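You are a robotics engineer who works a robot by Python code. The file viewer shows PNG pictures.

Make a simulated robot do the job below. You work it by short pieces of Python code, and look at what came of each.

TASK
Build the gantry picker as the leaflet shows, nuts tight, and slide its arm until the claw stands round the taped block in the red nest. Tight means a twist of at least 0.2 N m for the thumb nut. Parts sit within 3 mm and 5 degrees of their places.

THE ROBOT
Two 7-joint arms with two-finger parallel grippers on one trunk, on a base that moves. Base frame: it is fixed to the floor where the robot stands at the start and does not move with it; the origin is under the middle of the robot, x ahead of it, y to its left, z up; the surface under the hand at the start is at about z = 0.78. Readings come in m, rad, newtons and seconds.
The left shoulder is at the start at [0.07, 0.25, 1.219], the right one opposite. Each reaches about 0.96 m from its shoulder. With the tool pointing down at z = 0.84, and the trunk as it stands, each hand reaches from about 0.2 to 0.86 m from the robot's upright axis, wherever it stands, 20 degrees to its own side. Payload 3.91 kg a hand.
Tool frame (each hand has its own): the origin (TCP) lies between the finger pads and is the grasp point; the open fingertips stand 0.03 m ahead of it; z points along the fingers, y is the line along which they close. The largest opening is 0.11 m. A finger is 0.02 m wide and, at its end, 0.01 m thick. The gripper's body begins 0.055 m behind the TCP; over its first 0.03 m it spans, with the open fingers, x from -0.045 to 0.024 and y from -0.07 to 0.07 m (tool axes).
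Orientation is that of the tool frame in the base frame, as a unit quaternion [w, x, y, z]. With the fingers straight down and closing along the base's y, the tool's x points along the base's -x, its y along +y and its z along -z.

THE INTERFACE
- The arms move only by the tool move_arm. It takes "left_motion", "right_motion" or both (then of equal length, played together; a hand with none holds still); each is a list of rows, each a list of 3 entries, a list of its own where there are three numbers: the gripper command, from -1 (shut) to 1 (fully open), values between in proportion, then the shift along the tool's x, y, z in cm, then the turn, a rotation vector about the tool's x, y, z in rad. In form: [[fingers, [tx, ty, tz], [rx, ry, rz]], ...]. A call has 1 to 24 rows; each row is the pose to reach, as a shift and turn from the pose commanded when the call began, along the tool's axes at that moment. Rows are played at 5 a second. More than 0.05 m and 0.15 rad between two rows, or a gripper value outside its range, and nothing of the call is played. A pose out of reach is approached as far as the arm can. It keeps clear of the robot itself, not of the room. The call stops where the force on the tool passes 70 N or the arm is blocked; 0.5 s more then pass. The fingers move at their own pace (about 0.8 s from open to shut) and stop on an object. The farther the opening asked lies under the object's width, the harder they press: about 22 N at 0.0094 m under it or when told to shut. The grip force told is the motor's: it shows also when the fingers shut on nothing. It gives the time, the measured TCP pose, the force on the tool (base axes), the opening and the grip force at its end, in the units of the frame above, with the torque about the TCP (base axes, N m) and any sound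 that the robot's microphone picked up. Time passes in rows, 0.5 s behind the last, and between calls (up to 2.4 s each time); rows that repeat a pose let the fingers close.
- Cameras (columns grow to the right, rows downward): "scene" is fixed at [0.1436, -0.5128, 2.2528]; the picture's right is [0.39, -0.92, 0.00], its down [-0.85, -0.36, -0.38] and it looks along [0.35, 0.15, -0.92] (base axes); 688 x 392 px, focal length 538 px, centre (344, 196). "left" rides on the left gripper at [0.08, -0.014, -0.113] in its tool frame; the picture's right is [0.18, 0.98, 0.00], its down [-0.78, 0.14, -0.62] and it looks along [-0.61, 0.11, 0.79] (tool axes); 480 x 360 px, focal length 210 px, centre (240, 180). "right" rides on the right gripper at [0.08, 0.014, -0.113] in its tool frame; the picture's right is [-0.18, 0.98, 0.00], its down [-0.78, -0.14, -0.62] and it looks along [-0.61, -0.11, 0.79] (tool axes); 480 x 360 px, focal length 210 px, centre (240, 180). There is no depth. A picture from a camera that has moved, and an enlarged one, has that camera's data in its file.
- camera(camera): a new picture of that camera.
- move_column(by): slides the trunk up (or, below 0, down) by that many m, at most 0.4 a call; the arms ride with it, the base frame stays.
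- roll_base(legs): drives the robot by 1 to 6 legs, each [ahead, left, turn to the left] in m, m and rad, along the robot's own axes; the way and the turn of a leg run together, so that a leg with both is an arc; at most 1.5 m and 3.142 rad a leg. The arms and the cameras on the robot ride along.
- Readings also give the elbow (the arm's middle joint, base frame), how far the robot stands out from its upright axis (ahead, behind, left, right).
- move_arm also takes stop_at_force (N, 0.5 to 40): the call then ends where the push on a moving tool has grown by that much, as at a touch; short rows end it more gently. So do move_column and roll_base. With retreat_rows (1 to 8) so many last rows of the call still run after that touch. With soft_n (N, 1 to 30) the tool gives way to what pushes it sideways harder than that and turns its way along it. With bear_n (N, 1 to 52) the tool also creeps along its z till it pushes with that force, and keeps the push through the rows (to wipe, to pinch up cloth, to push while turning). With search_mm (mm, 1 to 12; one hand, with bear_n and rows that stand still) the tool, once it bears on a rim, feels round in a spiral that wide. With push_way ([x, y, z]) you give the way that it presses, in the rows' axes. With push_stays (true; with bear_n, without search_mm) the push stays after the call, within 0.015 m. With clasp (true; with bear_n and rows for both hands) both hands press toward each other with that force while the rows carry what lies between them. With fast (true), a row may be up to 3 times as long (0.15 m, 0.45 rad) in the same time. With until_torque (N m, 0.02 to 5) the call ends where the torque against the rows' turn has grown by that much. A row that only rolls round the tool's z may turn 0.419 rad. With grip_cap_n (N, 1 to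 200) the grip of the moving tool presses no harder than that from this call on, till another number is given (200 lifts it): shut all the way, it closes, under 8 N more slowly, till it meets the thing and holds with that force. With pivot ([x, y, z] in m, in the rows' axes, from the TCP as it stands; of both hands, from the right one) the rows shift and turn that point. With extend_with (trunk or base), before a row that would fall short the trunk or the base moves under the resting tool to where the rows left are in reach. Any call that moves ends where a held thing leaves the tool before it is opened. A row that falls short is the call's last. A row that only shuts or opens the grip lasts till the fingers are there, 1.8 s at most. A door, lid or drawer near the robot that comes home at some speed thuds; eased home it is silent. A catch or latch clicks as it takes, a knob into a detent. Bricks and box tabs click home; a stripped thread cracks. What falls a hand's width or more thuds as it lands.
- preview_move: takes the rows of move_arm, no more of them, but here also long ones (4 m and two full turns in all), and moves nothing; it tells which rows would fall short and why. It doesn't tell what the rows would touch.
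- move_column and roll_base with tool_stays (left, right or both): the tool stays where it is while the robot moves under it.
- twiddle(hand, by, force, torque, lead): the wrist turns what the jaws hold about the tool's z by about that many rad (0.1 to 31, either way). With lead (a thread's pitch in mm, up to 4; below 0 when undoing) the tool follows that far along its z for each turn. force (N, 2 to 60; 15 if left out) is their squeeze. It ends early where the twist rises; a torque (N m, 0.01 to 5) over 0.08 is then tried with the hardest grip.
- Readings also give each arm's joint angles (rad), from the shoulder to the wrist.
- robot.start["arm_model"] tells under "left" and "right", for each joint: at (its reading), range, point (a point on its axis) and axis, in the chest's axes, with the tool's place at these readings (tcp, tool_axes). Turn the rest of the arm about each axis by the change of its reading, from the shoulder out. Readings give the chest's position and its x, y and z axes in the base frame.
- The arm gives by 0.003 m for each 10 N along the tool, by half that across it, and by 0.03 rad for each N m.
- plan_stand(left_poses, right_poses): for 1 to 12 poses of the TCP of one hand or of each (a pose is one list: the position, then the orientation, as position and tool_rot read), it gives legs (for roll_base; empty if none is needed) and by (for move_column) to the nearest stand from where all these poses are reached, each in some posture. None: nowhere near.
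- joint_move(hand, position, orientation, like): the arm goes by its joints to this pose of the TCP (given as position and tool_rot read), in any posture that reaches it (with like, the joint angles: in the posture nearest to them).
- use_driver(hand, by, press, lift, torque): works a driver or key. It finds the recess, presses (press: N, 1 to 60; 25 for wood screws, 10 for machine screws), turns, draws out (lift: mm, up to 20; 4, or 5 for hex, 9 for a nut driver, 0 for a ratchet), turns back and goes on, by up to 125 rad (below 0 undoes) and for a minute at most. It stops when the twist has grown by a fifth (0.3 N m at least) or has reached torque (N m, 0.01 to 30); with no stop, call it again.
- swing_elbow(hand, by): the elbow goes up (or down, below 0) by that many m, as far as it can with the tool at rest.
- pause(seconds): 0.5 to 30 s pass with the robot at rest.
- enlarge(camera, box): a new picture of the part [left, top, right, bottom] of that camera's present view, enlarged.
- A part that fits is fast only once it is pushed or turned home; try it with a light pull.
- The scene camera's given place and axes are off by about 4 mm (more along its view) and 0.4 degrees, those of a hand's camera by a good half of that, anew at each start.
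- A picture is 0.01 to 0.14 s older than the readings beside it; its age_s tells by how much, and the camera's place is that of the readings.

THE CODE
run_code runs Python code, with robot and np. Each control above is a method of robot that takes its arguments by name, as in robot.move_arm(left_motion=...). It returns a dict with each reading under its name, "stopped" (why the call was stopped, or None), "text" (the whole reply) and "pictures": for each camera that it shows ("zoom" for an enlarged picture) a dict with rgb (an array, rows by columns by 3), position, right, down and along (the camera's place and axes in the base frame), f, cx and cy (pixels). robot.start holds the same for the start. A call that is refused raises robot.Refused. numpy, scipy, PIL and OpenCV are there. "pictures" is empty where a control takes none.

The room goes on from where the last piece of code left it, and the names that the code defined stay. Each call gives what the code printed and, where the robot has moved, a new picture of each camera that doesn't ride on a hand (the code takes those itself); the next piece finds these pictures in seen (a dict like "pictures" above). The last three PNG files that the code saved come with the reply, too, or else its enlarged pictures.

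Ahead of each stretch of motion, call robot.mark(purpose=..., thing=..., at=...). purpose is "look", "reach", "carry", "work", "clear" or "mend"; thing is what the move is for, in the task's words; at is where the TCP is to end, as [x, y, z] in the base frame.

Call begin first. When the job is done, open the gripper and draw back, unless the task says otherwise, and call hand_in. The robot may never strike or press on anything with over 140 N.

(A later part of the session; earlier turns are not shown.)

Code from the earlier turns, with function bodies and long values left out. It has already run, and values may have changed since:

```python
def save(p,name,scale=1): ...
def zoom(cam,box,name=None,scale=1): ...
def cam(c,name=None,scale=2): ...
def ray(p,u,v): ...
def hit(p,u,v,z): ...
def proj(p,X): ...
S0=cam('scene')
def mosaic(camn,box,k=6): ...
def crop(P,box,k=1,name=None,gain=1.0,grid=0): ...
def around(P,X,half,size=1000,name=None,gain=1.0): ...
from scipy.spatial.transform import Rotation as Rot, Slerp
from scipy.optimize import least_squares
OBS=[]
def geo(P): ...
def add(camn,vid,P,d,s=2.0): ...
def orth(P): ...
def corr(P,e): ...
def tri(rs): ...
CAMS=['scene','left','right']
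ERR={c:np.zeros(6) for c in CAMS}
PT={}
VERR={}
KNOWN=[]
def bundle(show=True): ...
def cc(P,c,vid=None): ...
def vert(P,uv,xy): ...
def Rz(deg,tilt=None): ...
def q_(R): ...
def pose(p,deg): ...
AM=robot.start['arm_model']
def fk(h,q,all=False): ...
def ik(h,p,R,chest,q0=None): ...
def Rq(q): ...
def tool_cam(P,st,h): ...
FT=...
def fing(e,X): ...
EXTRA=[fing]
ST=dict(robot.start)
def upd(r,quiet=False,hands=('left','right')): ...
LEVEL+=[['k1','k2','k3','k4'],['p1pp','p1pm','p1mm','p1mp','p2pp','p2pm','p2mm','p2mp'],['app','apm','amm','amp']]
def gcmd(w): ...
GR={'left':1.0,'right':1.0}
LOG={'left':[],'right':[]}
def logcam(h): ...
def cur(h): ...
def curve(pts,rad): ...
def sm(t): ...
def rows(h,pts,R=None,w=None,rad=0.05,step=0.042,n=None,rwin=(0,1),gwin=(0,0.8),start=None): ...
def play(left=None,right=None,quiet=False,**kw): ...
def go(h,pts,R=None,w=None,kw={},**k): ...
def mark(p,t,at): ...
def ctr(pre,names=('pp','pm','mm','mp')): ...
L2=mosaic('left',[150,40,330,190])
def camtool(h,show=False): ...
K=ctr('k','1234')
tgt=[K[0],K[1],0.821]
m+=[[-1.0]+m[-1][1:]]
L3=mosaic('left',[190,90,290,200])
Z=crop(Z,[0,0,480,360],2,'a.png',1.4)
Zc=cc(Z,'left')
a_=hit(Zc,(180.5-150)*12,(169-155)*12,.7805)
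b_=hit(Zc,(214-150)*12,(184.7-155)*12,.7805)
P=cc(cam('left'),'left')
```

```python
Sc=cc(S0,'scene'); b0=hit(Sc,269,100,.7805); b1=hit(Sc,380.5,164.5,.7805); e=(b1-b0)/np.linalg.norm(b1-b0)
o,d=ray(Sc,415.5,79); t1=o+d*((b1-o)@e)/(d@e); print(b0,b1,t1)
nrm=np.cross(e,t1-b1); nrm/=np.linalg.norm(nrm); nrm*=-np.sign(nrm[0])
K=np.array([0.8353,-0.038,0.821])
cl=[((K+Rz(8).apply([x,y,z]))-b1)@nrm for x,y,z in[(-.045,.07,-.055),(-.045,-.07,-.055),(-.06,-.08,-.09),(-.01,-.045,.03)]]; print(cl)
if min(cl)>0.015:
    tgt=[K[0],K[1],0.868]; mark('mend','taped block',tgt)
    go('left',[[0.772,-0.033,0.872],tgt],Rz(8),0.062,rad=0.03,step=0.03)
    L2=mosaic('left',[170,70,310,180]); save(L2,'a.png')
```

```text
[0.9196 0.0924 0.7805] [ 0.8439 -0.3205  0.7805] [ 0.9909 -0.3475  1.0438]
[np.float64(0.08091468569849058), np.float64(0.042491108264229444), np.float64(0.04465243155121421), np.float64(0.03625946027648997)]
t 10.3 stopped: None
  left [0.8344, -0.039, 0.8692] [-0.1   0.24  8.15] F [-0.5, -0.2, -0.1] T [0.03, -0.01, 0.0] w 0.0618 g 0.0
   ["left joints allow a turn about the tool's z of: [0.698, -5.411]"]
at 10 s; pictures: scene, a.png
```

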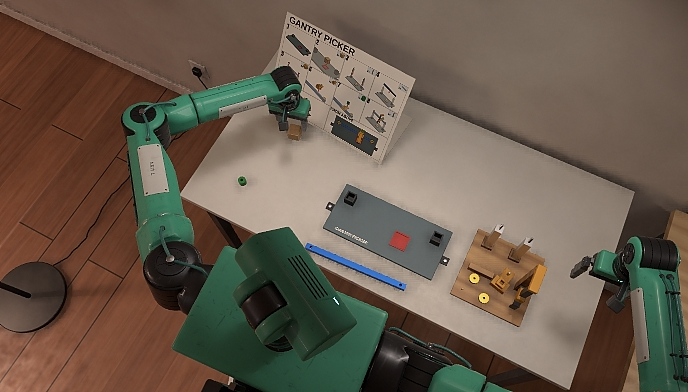

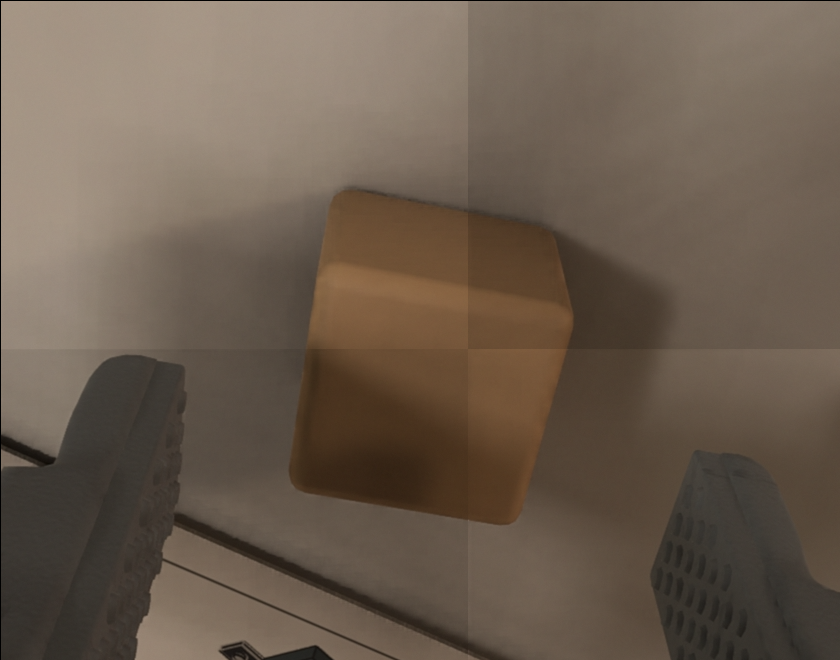

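```python
Zc=cc(L2,'left'); q=np.array([hit(Zc,*p,.8148) for p in [(518,528),(287,490),(318,266),(577,309)]]); K=q.mean(0)
def yaw4(q): # pp,pm,mm,mp
    ex=(q[0]+q[1]-q[2]-q[3]); ey=(q[0]+q[3]-q[1]-q[2]); return np.degrees(np.arctan2(ex[1]-ey[0],ex[0]+ey[1]))
print(K,yaw4(q),np.linalg.norm(q-np.roll(q,1,0),axis=1))
tgt=[K[0],K[1],0.820]; mark('mend','taped block',tgt)
m=rows('left',[tgt],Rz(yaw4(q)),0.05,step=0.018,gwin=(0,1)); m+=[[gcmd(0.042)]+m[-1][1:],[gcmd(0.02)]+m[-1][1:]]
play(left=m,grip_cap_n=14)
L3=mosaic('left',[190,90,300,200]); save(L3,'a.png')
```

```text
[ 0.8363 -0.0398  0.8148] 8.0039375112771 [0.0355 0.0356 0.0348 0.0355]
t 12.4 stopped: None
  left [0.8373, -0.0386, 0.8199] [-0.02 -0.23  7.91] F [-0.2, 0.5, 1.2] T [0.01, -0.02, 0.01] w 0.0355 g 13.1
   ["left joints allow a turn about the tool's z of: [0.524, -5.411]"]
at 12 s; pictures: scene, a.png
```

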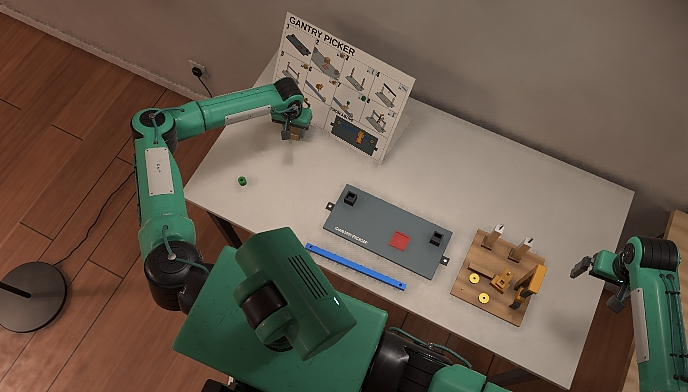

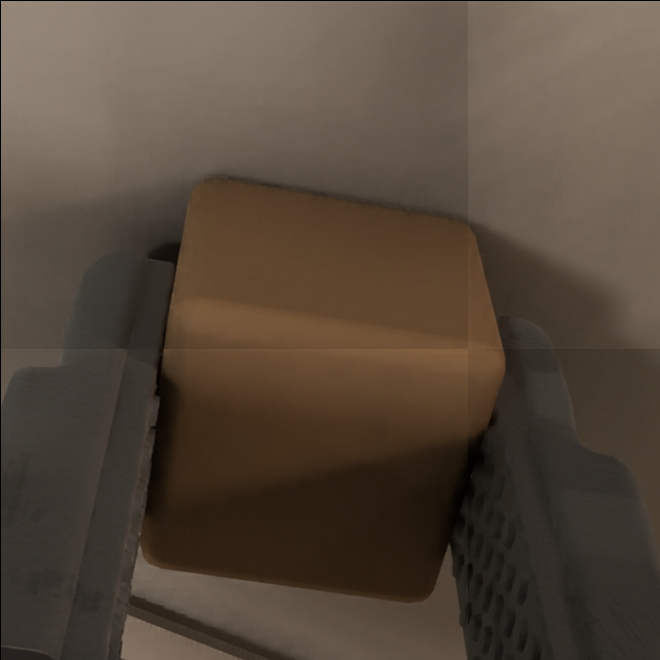

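```python
def cur(h):
    pc,Rc=camtool(h); P=LOG[h][-1][2]; R=Rot.from_matrix(orth(P))*Rc.inv()
    return P['position']-R.apply(pc),R
def eul(R): return (R*Rz(0).inv()).as_euler('xyz',degrees=True).round(2)
Zc=cc(L3,'left'); q=np.array([hit(Zc,*p,.8148) for p in [(428,607),(136,562),(171,305),(511,355)]]); K=q.mean(0)
p,R=cur('left'); off=R.inv().apply(K-p); print(p,eul(R),K,yaw4(q),off)
N=ctr('n'); SL=ctr('sL'); SR=ctr('sR'); YAW=np.degrees(np.arctan2(-(SL-SR)[0],(SL-SR)[1])); print(N,SL,SR,YAW)
tgt=N-Rz(YAW).apply(off); tgt[2]=0.85
m=rows('left',[[0.82,-0.045,0.905],[tgt[0]+.005,tgt[1]+.01,0.905],tgt],Rz(YAW),rad=0.05)
print(len(m),robot.preview_move(left_motion=m)['text'])
mark('carry','taped block',tgt); play(left=m)
L4=mosaic('left',[110,60,320,210]); save(L4,'a.png'); print(cur('left')[0],tgt)
print(proj(cc(L4,'left'),[PT[n] for n in('nmm','nmp','sRmp','sRbmp')]))
```

```text
[ 0.8359 -0.0394  0.818 ] [-0.15 -0.22  7.95] [ 0.8339 -0.04    0.8148] 7.795612208564534 [ 0.002  -0.0004  0.0032]
[ 0.6344 -0.4604  0.7963] [ 0.6954 -0.2844  0.8242] [ 0.676  -0.5538  0.8242] -4.120019757618115
18 every row is in reach
t 16.3 stopped: None
  left [0.6368, -0.4615, 0.8514] [ 0.11  0.12 -4.47] F [-0.1, -0.2, -0.5] T [0.05, -0.04, 0.01] w 0.0357 g 13.4
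   ["left joints allow a turn about the tool's z of: [1.396, -5.061]"]
[ 0.637  -0.4614  0.8511] [ 0.6364 -0.4602  0.85  ]
[[ 650.9851  246.883 ]
 [1000.4293  306.5196]
 [ 200.547   671.0723]
 [ 273.2028  553.1725]]
at 16 s; pictures: scene, a.png
```

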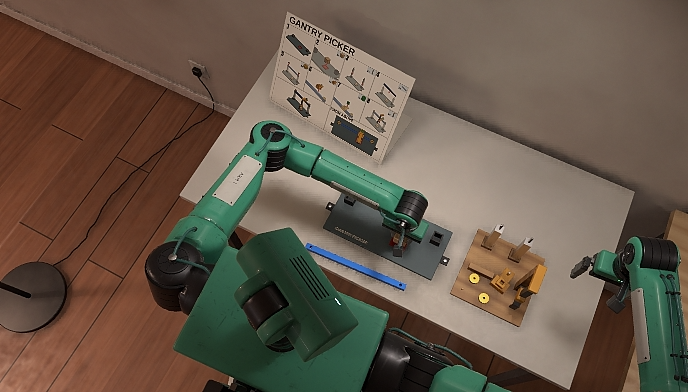

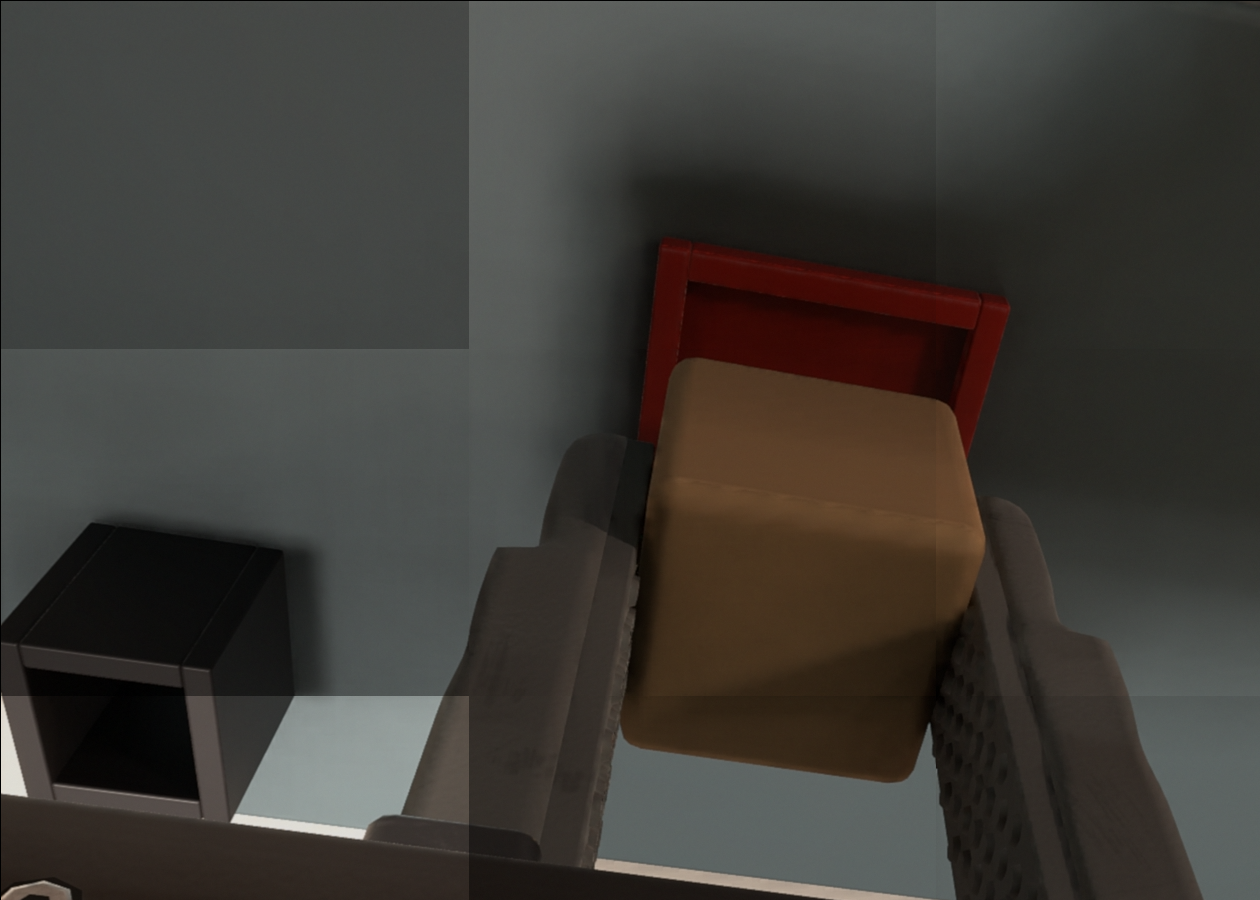

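```python
Zc=cc(L4,'left'); p,R=cur('left')
ex=Rot.from_euler('z',YAW,degrees=True).apply([1,0,0]); ey=np.array([-ex[1],ex[0],0]); ez=np.array([0,0,1.])
a_=hit(Zc,659,243,.7963); b_=hit(Zc,1011,303,.7963); Nv=(a_+b_)/2+ex*0.0234; print(Nv,np.linalg.norm(a_-b_),np.degrees(np.arctan2(*(b_-a_)[[1,0]]))-90)
zb=p[2]-0.0385; zt=zb+.036
e1=[hit(Zc,700,358,zb+.0005),hit(Zc,935,399,zb+.0005)]; e2=[hit(Zc,640,747,zt-.0005),hit(Zc,895,782,zt-.0005)]
print([(a-Nv)@ex for a in e1+e2])
q=np.array([hit(Zc,*u,zt-.001) for u in [(908,787),(616,742),(651,485),(991,535)]]); print((q-Nv)@ey)
dx=np.mean([(a-Nv)@ex for a in e1+e2]); dy=((q-Nv)@ey).mean(); print(dx,dy)
if abs(dx)<.004 and abs(dy)<.004:
    t=p-dx*ex-dy*ey
    mark('carry','taped block',[t[0],t[1],0.831])
    go('left',[[t[0],t[1],0.841],[t[0],t[1],0.828]],Rz(YAW),rad=0.003,step=0.004,rwin=(0,.4),kw=dict(stop_at_force=4))
    L5=mosaic('left',[190,80,300,200]); save(L5,'a.png')
```

```text
[ 0.6339 -0.4592  0.7963] 0.0470658318001361 -3.889629056771426
[np.float64(-0.015751758609629456), np.float64(-0.015473650618733266), np.float64(0.01804122476583952), np.float64(0.01828593946994499)]
[ 0.0152 -0.0202 -0.0197  0.0157]
0.001275438751855447 -0.0022462060772432332
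t 18.4 stopped: stopped in row 8 (left hand): the force on the tool changed by as much as was asked; the commanded pose now lies on the row's line, as far along as the tool got
  left [0.6344, -0.4588, 0.831] [-0.34 -0.13 -4.01] F [0.1, -1.0, -0.4] T [-0.03, -0.01, 0.01] w 0.0357 g 13.5
   ["left joints allow a turn about the tool's z of: [1.396, -5.061]", "stopped in row 8 (left hand): the force on the tool changed by as much as was asked; the commanded pose now lies on the row's line, as far along as the tool got"]
at 18 s; pictures: scene, a.png
```

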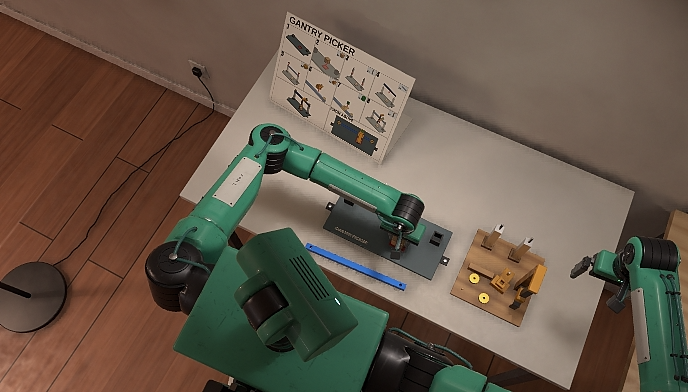

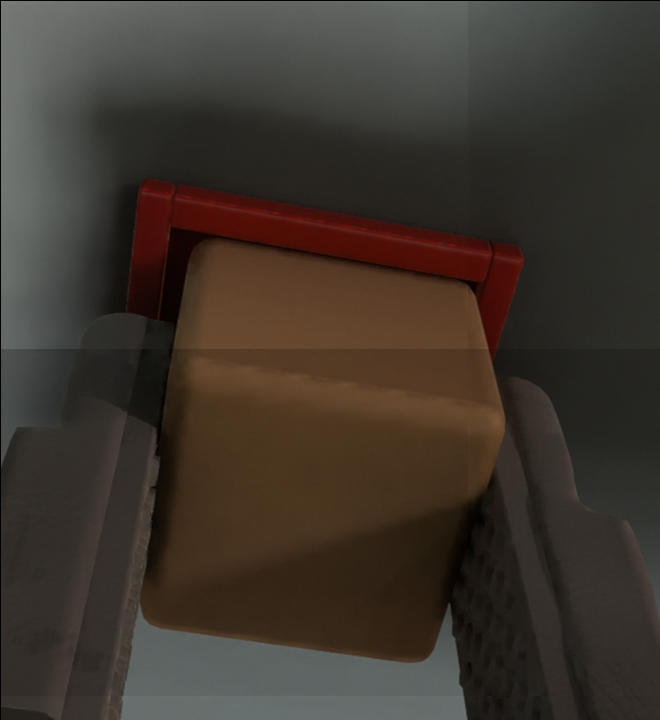

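```python
def still(h,n,g=None): return [[GR[h] if g is None else g,[0,0,0],[0,0,0]] for _ in range(n)]
p,R=cur('left'); mark('work','taped block',p)
play(left=still('left',8),bear_n=16,grip_cap_n=200); print(cur('left')[0])
play(left=[[GR['left'],[0,0,-0.05*i],[0,0,0]] for i in (1,2,3,4,4,4)],stop_at_force=4); print(cur('left')[0])
```

```text
t 20.1 stopped: None
  left [0.6339, -0.4589, 0.8307] [-0.22 -0.35 -4.01] F [0.9, 0.4, 13.9] T [0.09, -0.05, 0.02] w 0.0353 g 21.2
   ["left joints allow a turn about the tool's z of: [1.396, -5.236]"]
[ 0.6352 -0.4571  0.8316]
t 21.5 stopped: None
  left [0.6339, -0.4582, 0.8309] [-0.1  -0.35 -4.01] F [-0.2, 2.1, 9.1] T [0.1, -0.09, 0.01] w 0.0353 g 21.2
   ["left joints allow a turn about the tool's z of: [1.396, -5.236]"]
[ 0.635  -0.4573  0.8316]
at 22 s; pictures: scene
```

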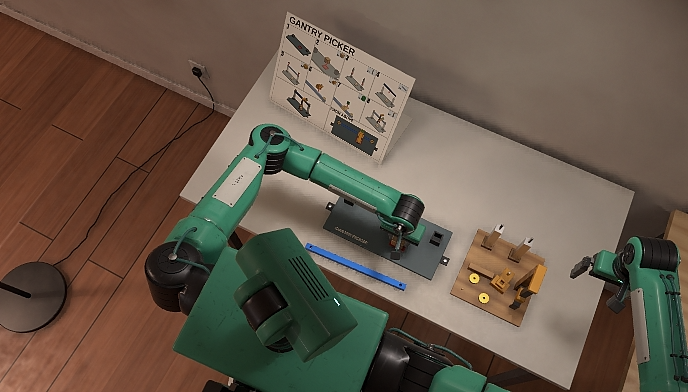

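```python
play(left=[[GR['left'],[0,0,-z],[0,0,0]] for z in (.2,.35,.48,.48,.48)]); print(cur('left')[0])
L6=mosaic('left',[190,80,300,200]); save(L6,'a.png')
```

```text
t 22.6 stopped: None
  left [0.6329, -0.4575, 0.8315] [-0.34 -0.24 -3.9 ] F [0.6, -1.0, -1.1] T [-0.02, -0.07, -0.04] w 0.0353 g 21.8
   ["left joints allow a turn about the tool's z of: [1.396, -5.061]"]
[ 0.6346 -0.4579  0.8321]
at 23 s; pictures: scene, a.png
```

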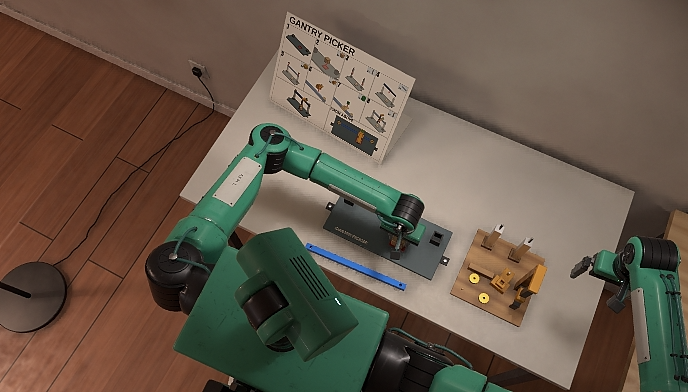

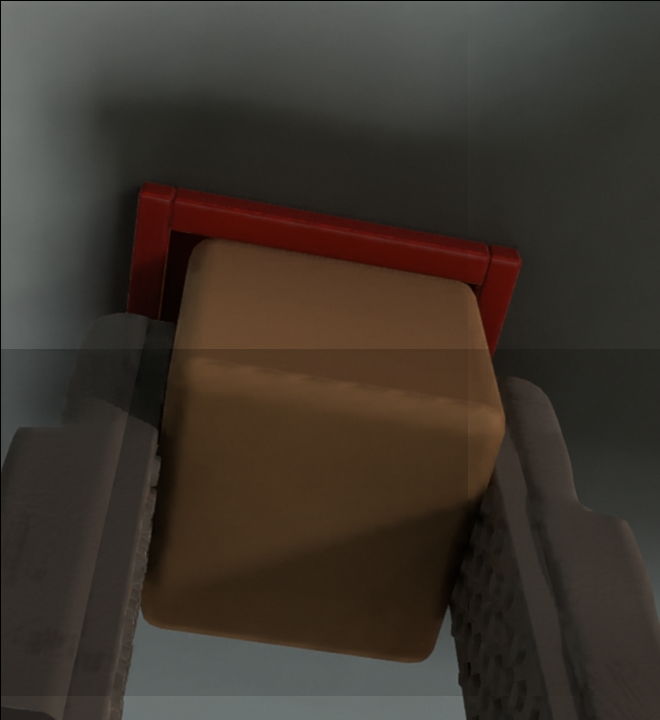

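```python
p,R=cur('left'); t=p-0.0008*ey-0.0024*ez
mark('carry','taped block',t)
m=rows('left',[t],n=2); m+=[m[-1],[gcmd(0.042)]+m[-1][1:],[gcmd(0.052)]+m[-1][1:]]
play(left=m)
P1=ctr('p1'); print(P1,yaw4(np.array([PT['p1'+n] for n in('pp','pm','mm','mp')])))
tr=[P1[0],P1[1],0.985]; p,R=cur('left')
ml=rows('left',[[p[0],p[1],0.92],[0.57,-0.07,0.96]],Rz(-15),rad=0.05,n=15,rwin=(0.2,1))
mr=rows('right',[[P1[0]-.003,P1[1]-.006,1.075],tr],Rz(YAW),0.045,rad=0.05,n=15)
print(robot.preview_move(left_motion=ml,right_motion=mr)['text'])
mark('reach','post',tr); play(left=ml,right=mr)
R2=mosaic('right',[170,20,320,190]); save(R2,'a.png'); print(proj(cc(R2,'right'),[PT['p1'+n] for n in('pp','pm','mm','mp','s')]))
zoom('scene',[375,220,425,258],'b.png');
```

```text
t 24.1 stopped: None
  left [0.6336, -0.4598, 0.829] [ 0.   -0.11 -4.13] F [0.2, -0.1, -0.5] T [0.0, 0.0, 0.01] w 0.0523 g 0.1
   ["left joints allow a turn about the tool's z of: [1.396, -5.061]"]
[ 0.7241 -0.6926  0.9201] -3.9625940956202017
every row is in reach
t 28.3 stopped: None
  left [0.57, -0.0685, 0.9609] [ -0.03   0.23 -14.95] F [-0.4, -0.7, 0.4] T [-0.03, -0.02, 0.03] w 0.0523 g 0.0
  right [0.7204, -0.6914, 0.9875] [-0.33 -0.35 -3.55] F [-0.2, 1.0, 1.0] T [-0.01, 0.01, 0.02] w 0.0449 g 0.0
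   ["left joints allow a turn about the tool's z of: [0.698, -5.236]", "right joints allow a turn about the tool's z of: [2.269, -3.84]"]
[[487.0617 718.4881]
 [363.0988 737.2531]
 [334.4559 619.8351]
 [468.7124 597.1422]
 [412.2307 769.4319]]
at 28 s; pictures: scene, a.png, b.png
```

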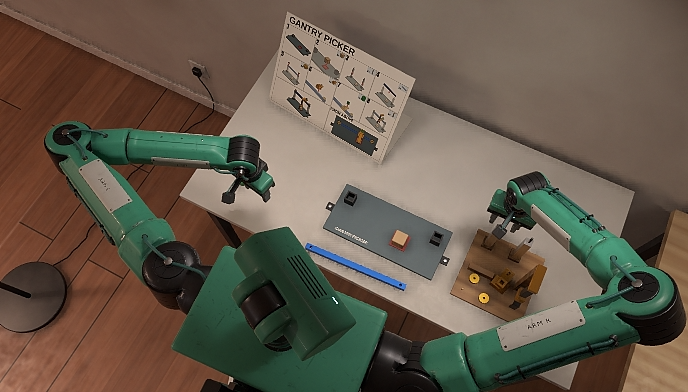

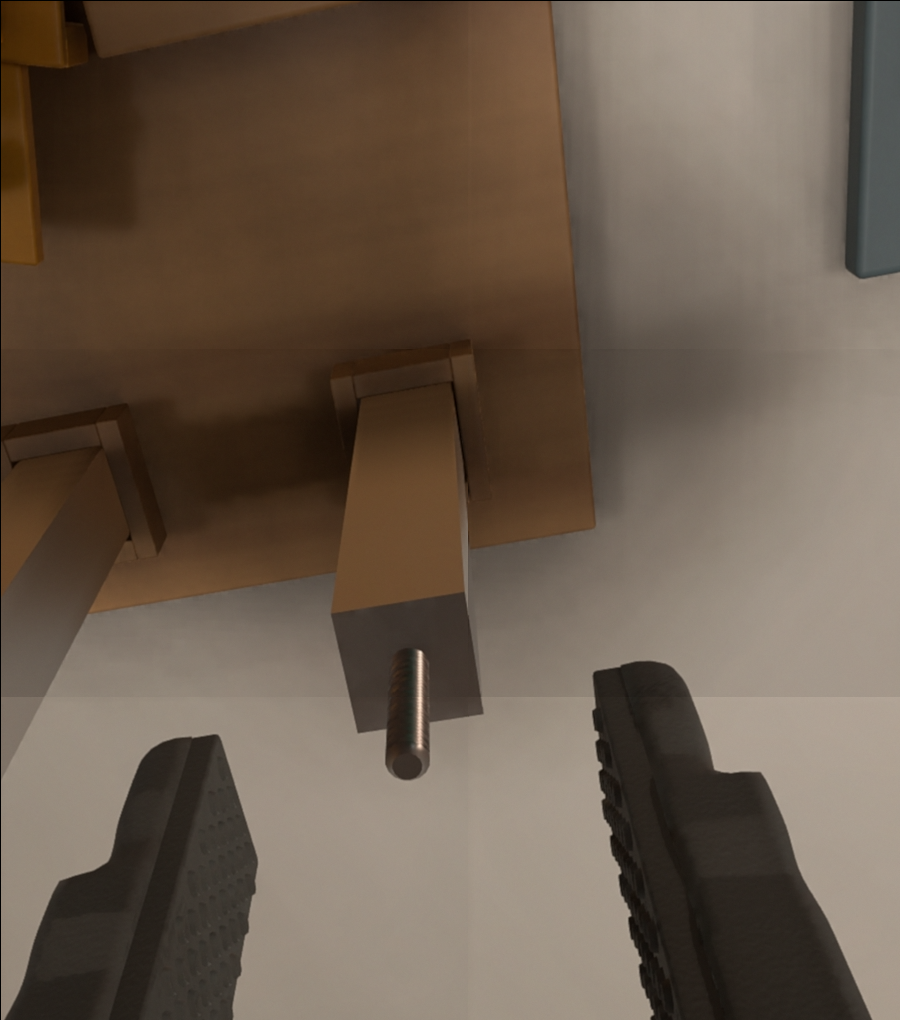

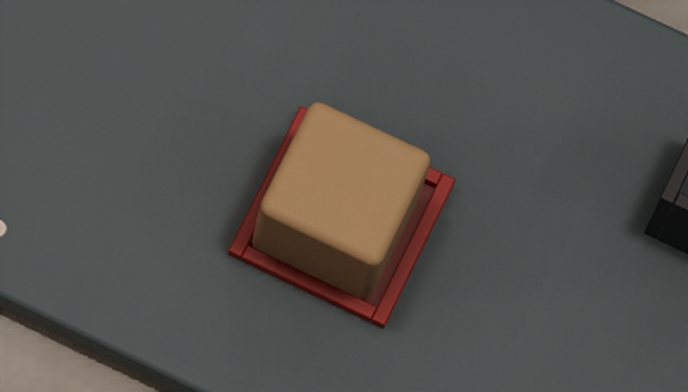

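```python
import inspect
bundle.__code__=bundle.__code__  # keep
VS=np.array([.0007]*3+[.001]*3)
def bundle(show=True):
    names=sorted({o[3] for o in OBS if len({p[1] for p in OBS if p[3]==o[3]})>1})
    obs=[o for o in OBS if o[3] in names]
    vids=sorted({o[1] for o in obs if o[0]!='scene'})
    X0=[tri([ray(o[2],o[4],o[5]) for o in obs if o[3]==n]) for n in names]
    ix={n:i for i,n in enumerate(names)}; nv=len(vids)
    Rs=np.array([orth(o[2]) for o in obs]); Ps=np.array([o[2]['position'] for o in obs]); ci=np.array([CAMS.index(o[0]) for o in obs]); vi=np.array([vids.index(o[1]) if o[0]!='scene' else nv for o in obs]); pi=np.array([ix[o[3]] for o in obs])
    f=np.array([o[2]['f'] for o in obs]); uv=np.array([[o[4]-o[2]['cx'],o[5]-o[2]['cy']] for o in obs]); sg=np.array([o[6] for o in obs])
    pri=np.array([[.004,.004,.008,.007,.007,.007],[.002,.002,.004,.004,.004,.004],[.002,.002,.004,.004,.004,.004]])
    def res(x,full=False):
        e=x[:18].reshape(3,6); ve=np.vstack([x[18:18+6*nv].reshape(nv,6),np.zeros(6)]); X=x[18+6*nv:].reshape(-1,3)
        ee=e[ci]+ve[vi]
        Y=np.einsum('nji,nj->ni',Rs,X[pi]-Ps)-ee[:,:3]
        Y=Rot.from_rotvec(-ee[:,3:]).apply(Y)
        r=(f[:,None]*Y[:,:2]/Y[:,2:]-uv)
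        if full: return r
        out=[(r/sg[:,None]).ravel(),(e/pri).ravel(),(ve[:nv]/VS).ravel()]
        for g in LEVEL:
            z=np.array([X[ix[n],2] for n in g if n in ix])
            if len(z)>1: out.append((z-z.mean())/.0002)
        out.append(np.array([(X[ix[n],a]-v)/s for n,a,v,s in KNOWN if n in ix]))
        for fn in EXTRA: out.append(np.atleast_1d(fn(dict(zip(CAMS,e)),lambda n:X[ix[n]])))
        return np.concatenate(out)
    s=least_squares(res,np.concatenate([np.zeros(18+6*nv),np.ravel(X0)]),x_scale=0.001,loss='soft_l1',f_scale=2,max_nfev=25)
    for i,c in enumerate(CAMS): ERR[c]=s.x[6*i:6*i+6]; print(c,ERR[c])
    for i,v in enumerate(vids): VERR[v]=s.x[18+6*i:24+6*i]
    r=res(s.x,True)
    for n in names:
        PT[n]=s.x[18+6*nv:].reshape(-1,3)[ix[n]]
        if show is True or (show and any(n.startswith(k) for k in show)): print(n,PT[n],np.abs(r[pi==ix[n]]).max().round(1))
    print('rms',np.sqrt((r**2).mean()),'bad',[(o[1],o[3],rr.round(0)) for o,rr in zip(obs,r) if np.abs(rr).max()>2.5*o[6]])
add('left','l4',L4,dict(nmm=(659,243),nmp=(1011,303),sRmp=(210,670),sRbmp=(283,550),sRbmm=(92,522)))
add('right','r2',R2,dict(p1pp=(483,713),p1pm=(358,733),p1mm=(331,614),p1mp=(465,592),p1s=(407,766),tpp=(595,527)))
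bundle(['p1']); print(VERR['r2'],VERR['l4'])
Zc=cc(R2,'right'); q=np.array([hit(Zc,*u,.9201) for u in[(483,713),(358,733),(331,614),(465,592)]]); print(q.mean(0),yaw4(q),np.linalg.norm(q-np.roll(q,1,0),axis=1)); print(cur('right')[0],eul(cur('right')[1])); camtool('right',True)
t=q.mean(0); t[2]=0.918
mark('reach','post',t)
m=rows('right',[[t[0],t[1],0.95],t],Rz(YAW),0.034,rad=0.01,step=0.02,rwin=(0,.6),gwin=(0,1)); m+=[m[-1]]
play(right=m); print(cur('right')[0],eul(cur('right')[1]))
R3=mosaic('right',[190,70,290,220]); save(R3,'a.png')
```

```text
scene [-0.0048 -0.004   0.0078  0.0007 -0.0067  0.0045]
left [-0.0006 -0.002   0.0047  0.0018 -0.0001  0.0005]
right [ 0.0032  0.0005  0.0039  0.0066 -0.0004  0.0004]
p1mm [ 0.7142 -0.6995  0.9175] 0.8
p1mp [ 0.7156 -0.6794  0.9175] 0.3
p1pm [ 0.7339 -0.7007  0.9176] 1.2
p1pp [ 0.7354 -0.6809  0.9175] 1.0
p1s [ 0.725  -0.6901  0.9479] 2.1
rms 1.0541816844073653 bad []
[ 0.0006 -0.0003  0.0001 -0.0003  0.0001  0.    ] [ 0.0007  0.0002 -0.0003 -0.0001 -0.0005 -0.0001]
[ 0.7236 -0.6905  0.9201] -4.208219317203494 [0.0195 0.0197 0.0196 0.0198]
[ 0.721  -0.6906  0.9867] [-0.34 -0.34 -3.7 ]
[[  80.    13.9 -112.6   -1.5   -0.9   -1. ]
 [  80.3   12.9 -112.9    1.4    0.6   -1.6]
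 [  79.2   15.  -111.7    0.1    0.3    2.6]]
t 29.7 stopped: None
  right [0.7247, -0.6895, 0.9174] [-0.    0.11 -4.24] F [0.1, 0.1, -0.4] T [0.02, 0.03, -0.02] w 0.0349 g 0.1
   ["right joints allow a turn about the tool's z of: [2.269, -3.84]"]
[ 0.7239 -0.6898  0.9181] [-0.01  0.24 -4.2 ]
at 30 s; pictures: scene, a.png
```

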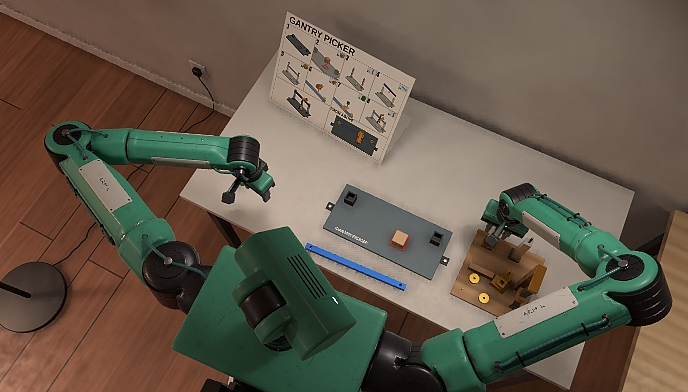

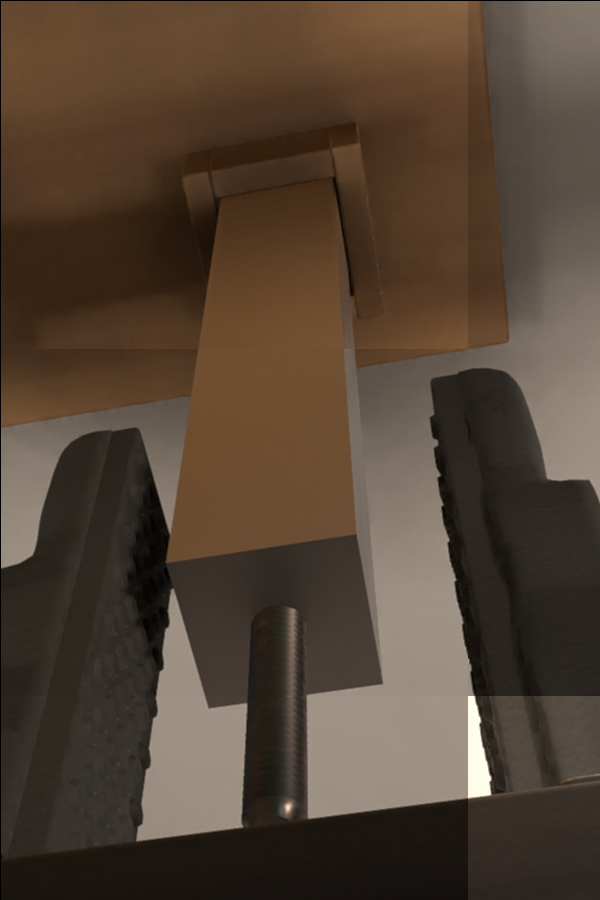

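```python
import scipy.optimize as so
def least_squares(f,x0,**k):
    k.pop('loss',None); k.pop('f_scale',None); k.pop('max_nfev',None); return so.least_squares(f,x0,**k)
def incam(P,h):
    pc,Rc=camtool(h); Q=dict(P); Q['position']=pc; Q['right'],Q['down'],Q['along']=Rc.as_matrix().T; return Q
def refFT():
    for h in FT: FT[h]=[(incam(P,h),u,v) for P,u,v in FT[h]]
print(camtool('left',True)[0],camtool('right',True)[0]); refFT()
add('right','r3',R3,dict(p1pp=(382,683),p1pm=(209,708),p1mm=(167,562),p1mp=(357,533),tpp=(509,342)))
bundle(['p1','sL','sR','nm']); print({k:(v*1000).round(1).tolist() for k,v in VERR.items()})
def TC(P,h): return corr(incam(P,h),ERR[h])
Zt=TC(R3,'right')
print('tips',hit(Zt,139,427,.0295),hit(Zt,431,379,.0295))
for z in(-.004,-.002,0,.002):
    q=np.array([hit(Zt,*u,z) for u in[(382,683),(209,708),(167,562),(357,533)]]); print(q.mean(0),np.linalg.norm(q-np.roll(q,1,0),axis=1))
print(cur('right')[0])
```

```text
[[  79.2  -14.9 -114.6    1.5   -1.1   -0.7]
 [  78.6  -14.7 -113.1   -0.8   -2.4   -1.1]
 [  79.9  -14.7 -115.    -1.4   -1.1    1.6]
 [  79.2  -14.6 -113.4   -0.9    0.6    0.6]
 [  78.5  -15.4 -112.3    0.1   -1.3    1.2]
 [  80.9  -15.3 -111.4    2.5   -1.    -0.5]
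 [  79.2  -15.1 -113.    -2.2   -0.7    0.4]
 [  79.   -14.9 -113.9   -0.2    1.3   -0.6]
 [  77.8  -12.9 -114.4   -0.9    0.3   -0.2]
 [  77.8  -13.6 -114.3   -0.2    1.2   -0.3]
 [  76.8  -14.8 -114.4    0.3    2.3    0.4]
 [  78.5  -13.3 -113.3    2.     0.1   -1.7]
 [  79.1  -14.7 -113.6    0.2    1.7    0.7]]
[[  80.    13.9 -112.6   -1.5   -1.7   -0.7]
 [  80.3   12.9 -112.9    1.4   -0.1   -1.4]
 [  79.2   15.  -111.7    0.1   -0.5    2.9]
 [  80.5   13.4 -113.5    0.1    2.3   -0.8]]
[ 0.0788 -0.0145 -0.1136] [ 0.08    0.0138 -0.1127]
scene [-0.0027 -0.0029  0.0035  0.0013 -0.0073  0.0042]
left [-0.0011 -0.0013  0.0014  0.0013 -0.0002  0.    ]
right [0.0009 0.0012 0.0015 0.0056 0.0008 0.0004]
nmm [ 0.6097 -0.4819  0.7965] 1.8
nmp [ 0.6128 -0.4351  0.7966] 0.8
p1mm [ 0.7134 -0.7014  0.9202] 1.2
p1mp [ 0.7149 -0.6814  0.9203] 0.3
p1pm [ 0.7333 -0.7028  0.9203] 1.4
p1pp [ 0.7347 -0.683   0.9202] 0.8
p1s [ 0.7242 -0.6922  0.9507] 1.9
sLbmm [ 0.6803 -0.2973  0.7931] 0.6
sLbmp [ 0.6824 -0.2691  0.7931] 1.3
sLmm [ 0.6806 -0.2975  0.8245] 0.9
sLmp [ 0.6823 -0.2692  0.8245] 0.8
sLpm [ 0.7086 -0.2993  0.8246] 0.9
sLpp [ 0.7106 -0.2712  0.8245] 0.5
sRbmm [ 0.661  -0.5663  0.7931] 1.1
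sRbmp [ 0.663  -0.5382  0.7931] 1.4
sRmm [ 0.6611 -0.5667  0.8245] 1.8
sRmp [ 0.663  -0.5383  0.8246] 1.2
sRpm [ 0.6891 -0.5686  0.8246] 0.8
sRpp [ 0.6912 -0.5403  0.8245] 0.7
rms 1.0327766182157505 bad []
{'l0': [0.1, 0.1, -0.3, -0.1, -0.1, 0.2], 'r0': [-0.3, -0.3, 0.4, 0.4, -0.4, -0.1], 'l1': [0.2, -0.4, -0.1, 0.3, 0.3, -0.1], 'r1': [0.2, 0.0, -0.2, 0.1, 0.2, 0.5], 'l2': [0.2, -0.1, 0.1, 0.0, 0.1, 0.0], 'l4': [-0.5, 0.4, 0.1, -0.2, -0.3, -0.1], 'r2': [0.5, 0.4, 0.1, -0.2, 0.3, 0.1], 'r3': [-0.3, -0.2, 0.0, 0.1, -0.1, -0.1]}
tips [ 0.0098 -0.0182  0.0295] [0.0098 0.0183 0.0295]
[ 0.0007 -0.0018 -0.004 ] [0.0197 0.0196 0.0198 0.0197]
[-0.0007 -0.0021 -0.002 ] [0.0201 0.0199 0.0202 0.0201]
[-0.0022 -0.0024  0.    ] [0.0204 0.0203 0.0206 0.0204]
[-0.0036 -0.0027  0.002 ] [0.0208 0.0207 0.0209 0.0208]
[ 0.7239 -0.6898  0.9181]
at 30 s; pictures: none, as the robot has not moved
```

```python
p,R=cur('right'); t=p+R.apply([-.0005,-.0020,0]); mark('reach','post',t)
m=rows('right',[t],Rz(YAW),0.028,n=2); m+=[[gcmd(0.024)]+m[-1][1:],[gcmd(0.004)]+m[-1][1:]]
play(right=m); print(cur('right')[0],eul(cur('right')[1]))
R3=mosaic('right',[190,70,290,220]); save(R3,'a.png')
```

```text
t 31.0 stopped: None
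  right [0.724, -0.6918, 0.9187] [ 0.12 -0.11 -4.24] F [0.1, -0.6, 0.0] T [-0.02, -0.02, 0.01] w 0.0197 g 22.0
   ["right joints allow a turn about the tool's z of: [2.269, -3.84]"]
[ 0.7236 -0.6919  0.9194] [ 0.14 -0.1  -4.21]
at 31 s; pictures: scene, a.png
```

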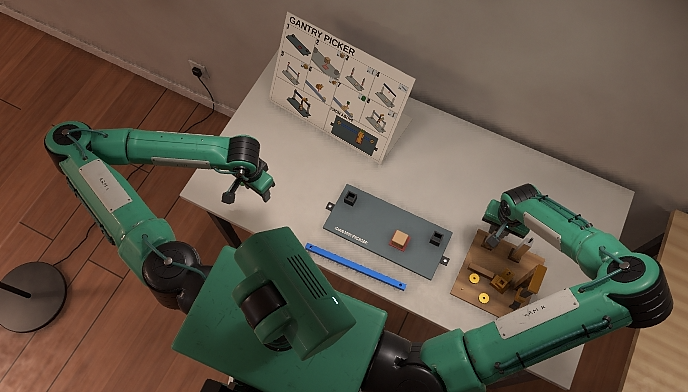

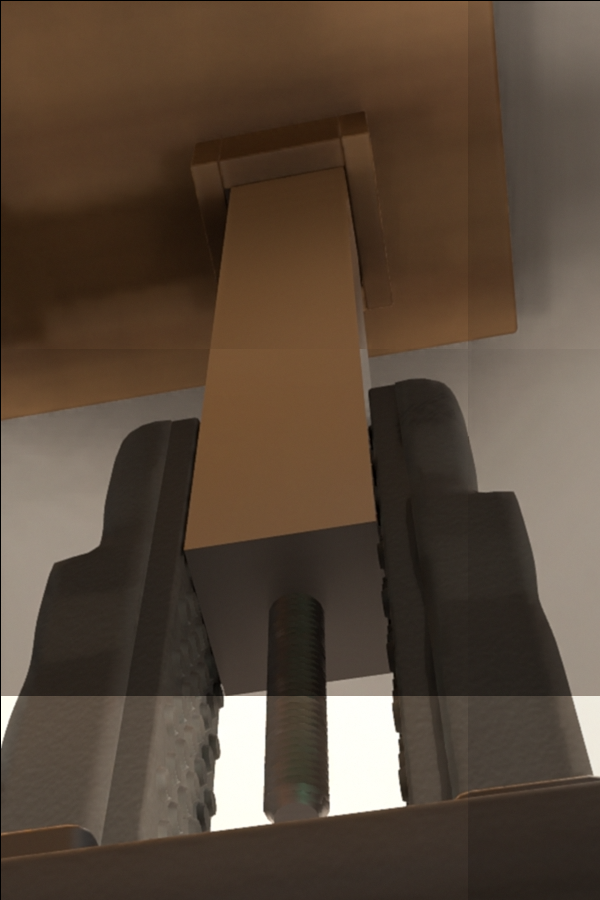

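```python
SL=ctr('sL'); SR=ctr('sR'); p,R=cur('right'); t=np.array([SL[0],SL[1],0.965])
m=rows('right',[[p[0],p[1],1.01],[t[0],t[1],1.01],t],Rz(YAW),rad=[0.045,0.04])
print(len(m),robot.preview_move(right_motion=m)['text'])
mark('carry','post',t); play(right=m); print(cur('right')[0],eul(cur('right')[1]),t)
R4=mosaic('right',[205,65,280,190]); R4=crop(R4,[0,0,450,750],2,'a.png',1.3)
cam('left','b.png')
print(proj(cc(R4,'right'),[PT['sL'+n] for n in('pp','pm','mm','mp')]))
```

```text
17 right hand would fall short: row 9, 10, 11, 12, 13, 14, 15, 16, 17 (row 9: joint 1, 2 at its end (1 is at the shoulder); short by 0.017 m and 0.0 rad; another posture of the arm reaches the last pose; with extend_with the robot looks for a place from which the rows are in reach)
t 33.9 stopped: None
  right [0.7115, -0.488, 1.0115] [ 0.24 -0.22 -4.13] F [0.4, -0.1, -0.2] T [0.0, 0.02, 0.01] w 0.0197 g 22.0
   ['right hand out of reach, approached as far as the arm can: row 9 (row 9: joint 1, 2 at its end (1 is at the shoulder); short by 0.017 m and 0.0 rad)', "right joints allow a turn about the tool's z of: [1.571, -4.189]"]
[ 0.7107 -0.4889  1.01  ] [ 0.18 -0.19 -4.17] [ 0.6955 -0.2843  0.965 ]
[[2520.3969 -250.4416]
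 [2221.7873 -191.6267]
 [2294.7329 -534.3023]
 [2619.8087 -606.3564]]
at 34 s; pictures: scene, a.png, b.png
```

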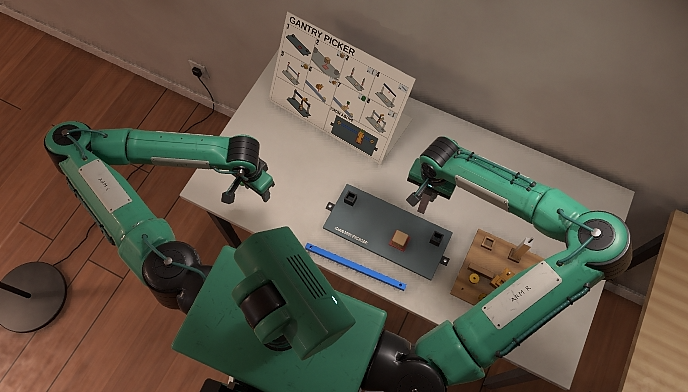

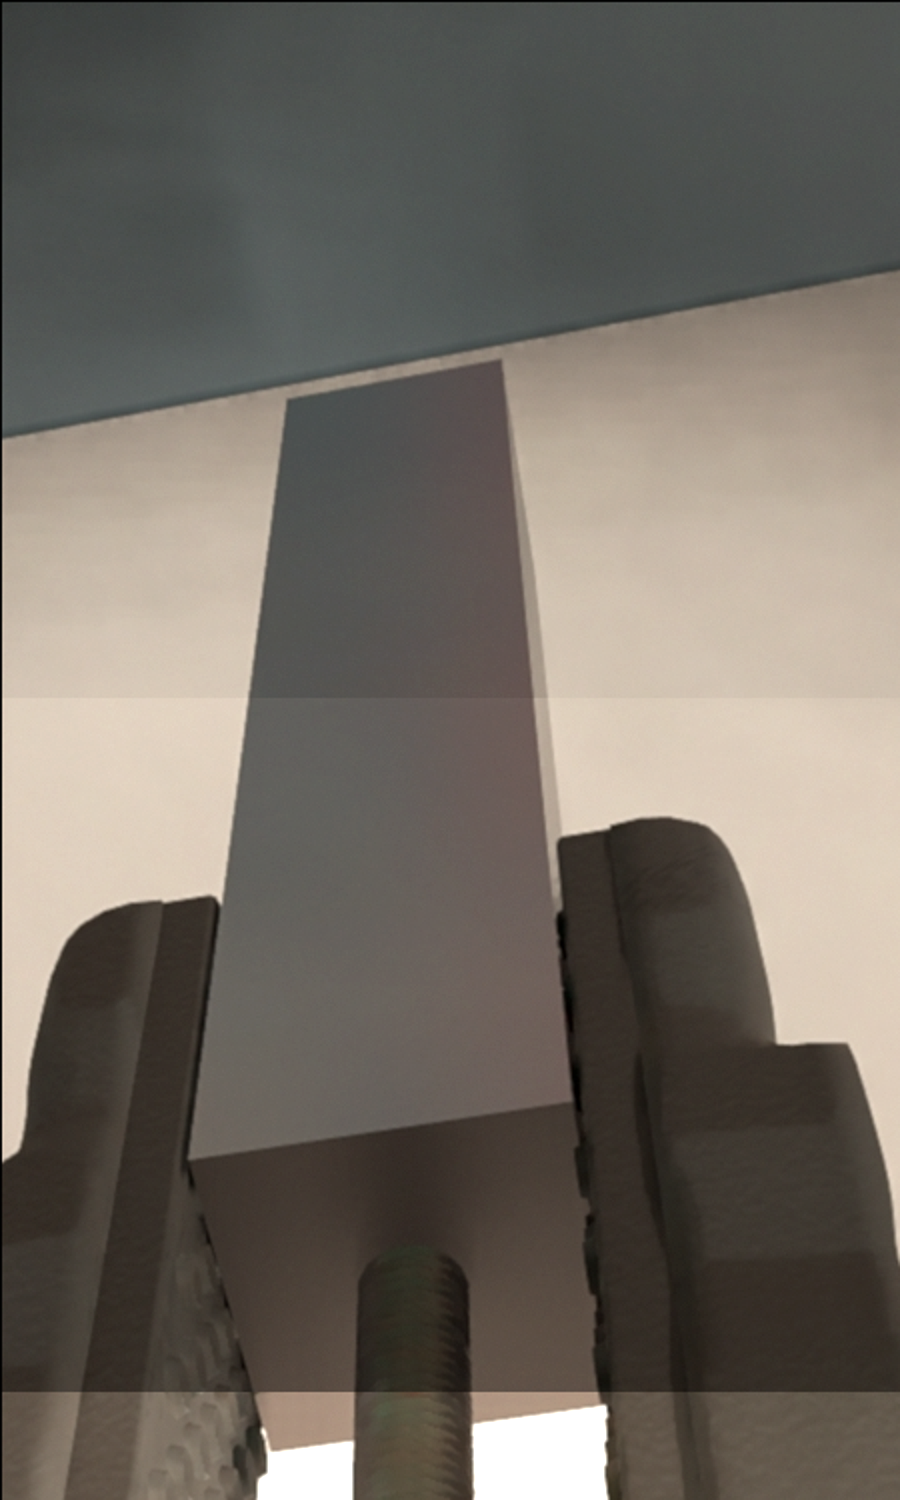

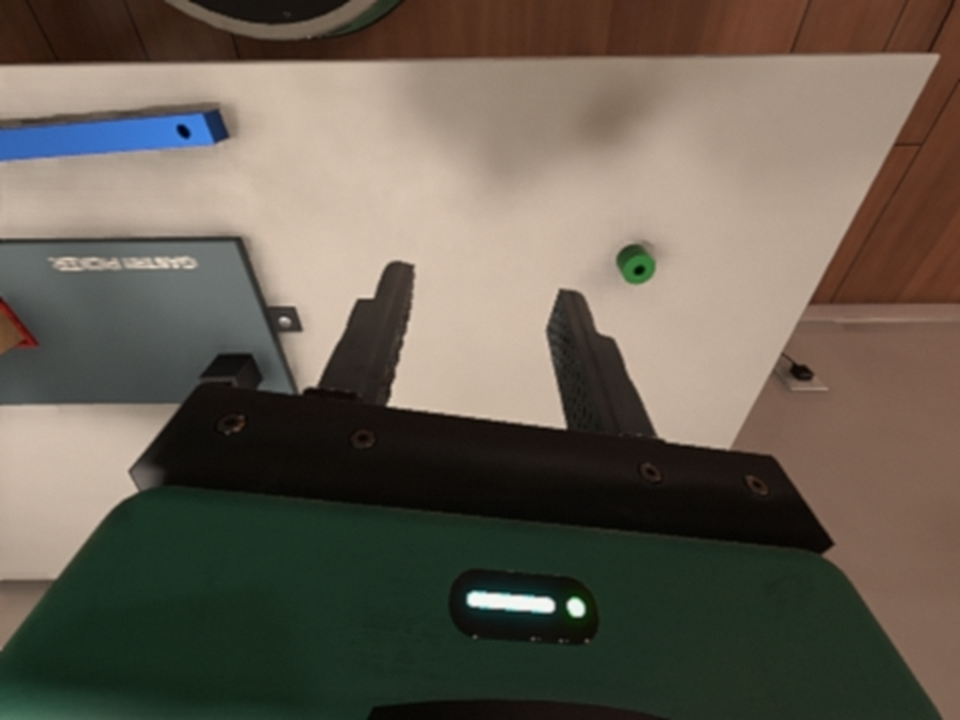

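```python
print(ST['right_joint angles'],ST['left_joint angles'],ST['chest position'],ST['right_elbow'])
def ik2(h,p,R,chest,q0,br=None):
    m=AM[h]; lo,hi=np.array(m['range']).T.copy(); l2=lo.copy()
    if br==1: l2[1]=1.6
    def f(q):
        T,RR=fk(h,q); mg=np.minimum(q-lo,hi-q)
        return np.concatenate([(T+chest-p)*1000,Rot.from_matrix(RR@R.as_matrix().T).as_rotvec()*200,0.01*(q-q0),1.0*np.maximum(0,0.4-mg)])
    s=so.least_squares(f,np.clip(q0,l2+1e-3,hi-1e-3),bounds=(l2,hi),max_nfev=150); q=s.x; mg=np.minimum(q-lo,hi-q)
    return '%4.1f/%.2f(j%d)'%(np.linalg.norm(s.fun[:6]),mg.min(),mg.argmin()+1)
T=[('right',[.6955,-.284,.915],-4),('right',[.6955,-.284,.99],-4),('right',[.718,-.772,.92],-4),('right',[.676,-.554,.915],-4),('right',[.518,-.372,.815],89),('right',[.686,-.419,.96],86),('right',[.61,-.686,.82],-4),('right',[.64,-.807,1.04],-4),('left',[.629,.037,.815],0),('left',[.73,-.35,.99],-4),('left',[.518,-.372,.815],89),('left',[.686,-.419,.96],86)]
for by,dz in [(-.14,0),(-.14,-.06),(-.14,-.12),(-.11,-.06),(-.11,-.12),(-.06,0)]:
    print(by,dz,[ik2(h,np.array(p),Rz(d),np.array([.187,by,1.219+dz]),np.array(ST[h+'_joint angles']),1 if h=='right' else None) for h,p,d in T])
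```

```text
[-1.152, 2.557, 1.004, 1.95, 1.791, -1.148, 1.293] [1.417, 1.189, -1.635, 2.386, -1.761, 1.473, -2.196] [0.187, -0.3441, 1.2183] [0.5703, -0.8008, 1.3486]
-0.14 0 ['33.9/0.00(j1)', ' 1.9/0.00(j1)', ' 0.0/0.27(j1)', ' 0.0/0.27(j1)', '35.4/0.00(j1)', ' 0.0/0.17(j1)', ' 0.0/0.24(j1)', ' 0.0/0.68(j2)', ' 0.0/0.48(j4)', ' 0.0/0.19(j2)', ' 0.0/0.16(j2)', ' 0.0/0.02(j2)']
-0.14 -0.06 [' 7.4/0.00(j1)', ' 0.0/0.00(j2)', ' 0.0/0.40(j1)', ' 0.0/0.40(j1)', ' 0.0/0.00(j1)', ' 0.0/0.25(j2)', ' 0.0/0.54(j1)', ' 0.0/0.63(j2)', ' 0.0/0.40(j4)', ' 0.0/0.19(j2)', ' 0.0/0.14(j2)', ' 0.0/0.02(j2)']
-0.14 -0.12 [' 0.0/0.00(j2)', ' 0.0/0.02(j2)', ' 0.0/0.53(j2)', ' 0.0/0.46(j2)', ' 0.0/0.01(j4)', ' 0.0/0.30(j2)', ' 0.0/0.59(j4)', ' 0.0/0.53(j6)', ' 0.0/0.34(j4)', ' 0.0/0.19(j2)', ' 0.0/0.13(j2)', ' 0.0/0.02(j2)']
-0.11 -0.06 [' 0.0/0.00(j2)', ' 0.0/0.05(j2)', ' 0.0/0.40(j1)', ' 0.0/0.40(j1)', ' 0.0/0.03(j1)', ' 0.0/0.30(j2)', ' 0.0/0.60(j1)', ' 0.0/0.63(j6)', ' 0.0/0.42(j4)', ' 0.0/0.11(j2)', ' 0.0/0.07(j2)', '16.5/0.00(j2)']
-0.11 -0.12 [' 0.0/0.04(j2)', ' 0.0/0.09(j2)', ' 0.0/0.53(j2)', ' 0.0/0.50(j2)', ' 0.0/0.01(j4)', ' 0.0/0.35(j2)', ' 0.0/0.65(j4)', ' 0.0/0.53(j6)', ' 0.0/0.36(j4)', ' 0.0/0.10(j2)', ' 0.0/0.06(j2)', '16.9/0.00(j2)']
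-0.06 0 [' 0.0/0.02(j1)', ' 0.0/0.11(j2)', ' 0.0/0.17(j1)', ' 0.0/0.36(j1)', ' 0.6/0.00(j1)', ' 0.0/0.28(j1)', ' 0.0/0.27(j1)', ' 0.0/0.61(j6)', ' 0.0/0.54(j4)', '11.2/0.00(j2)', '13.8/0.00(j2)', '53.0/0.00(j2)']
at 34 s; pictures: none, as the robot has not moved
```

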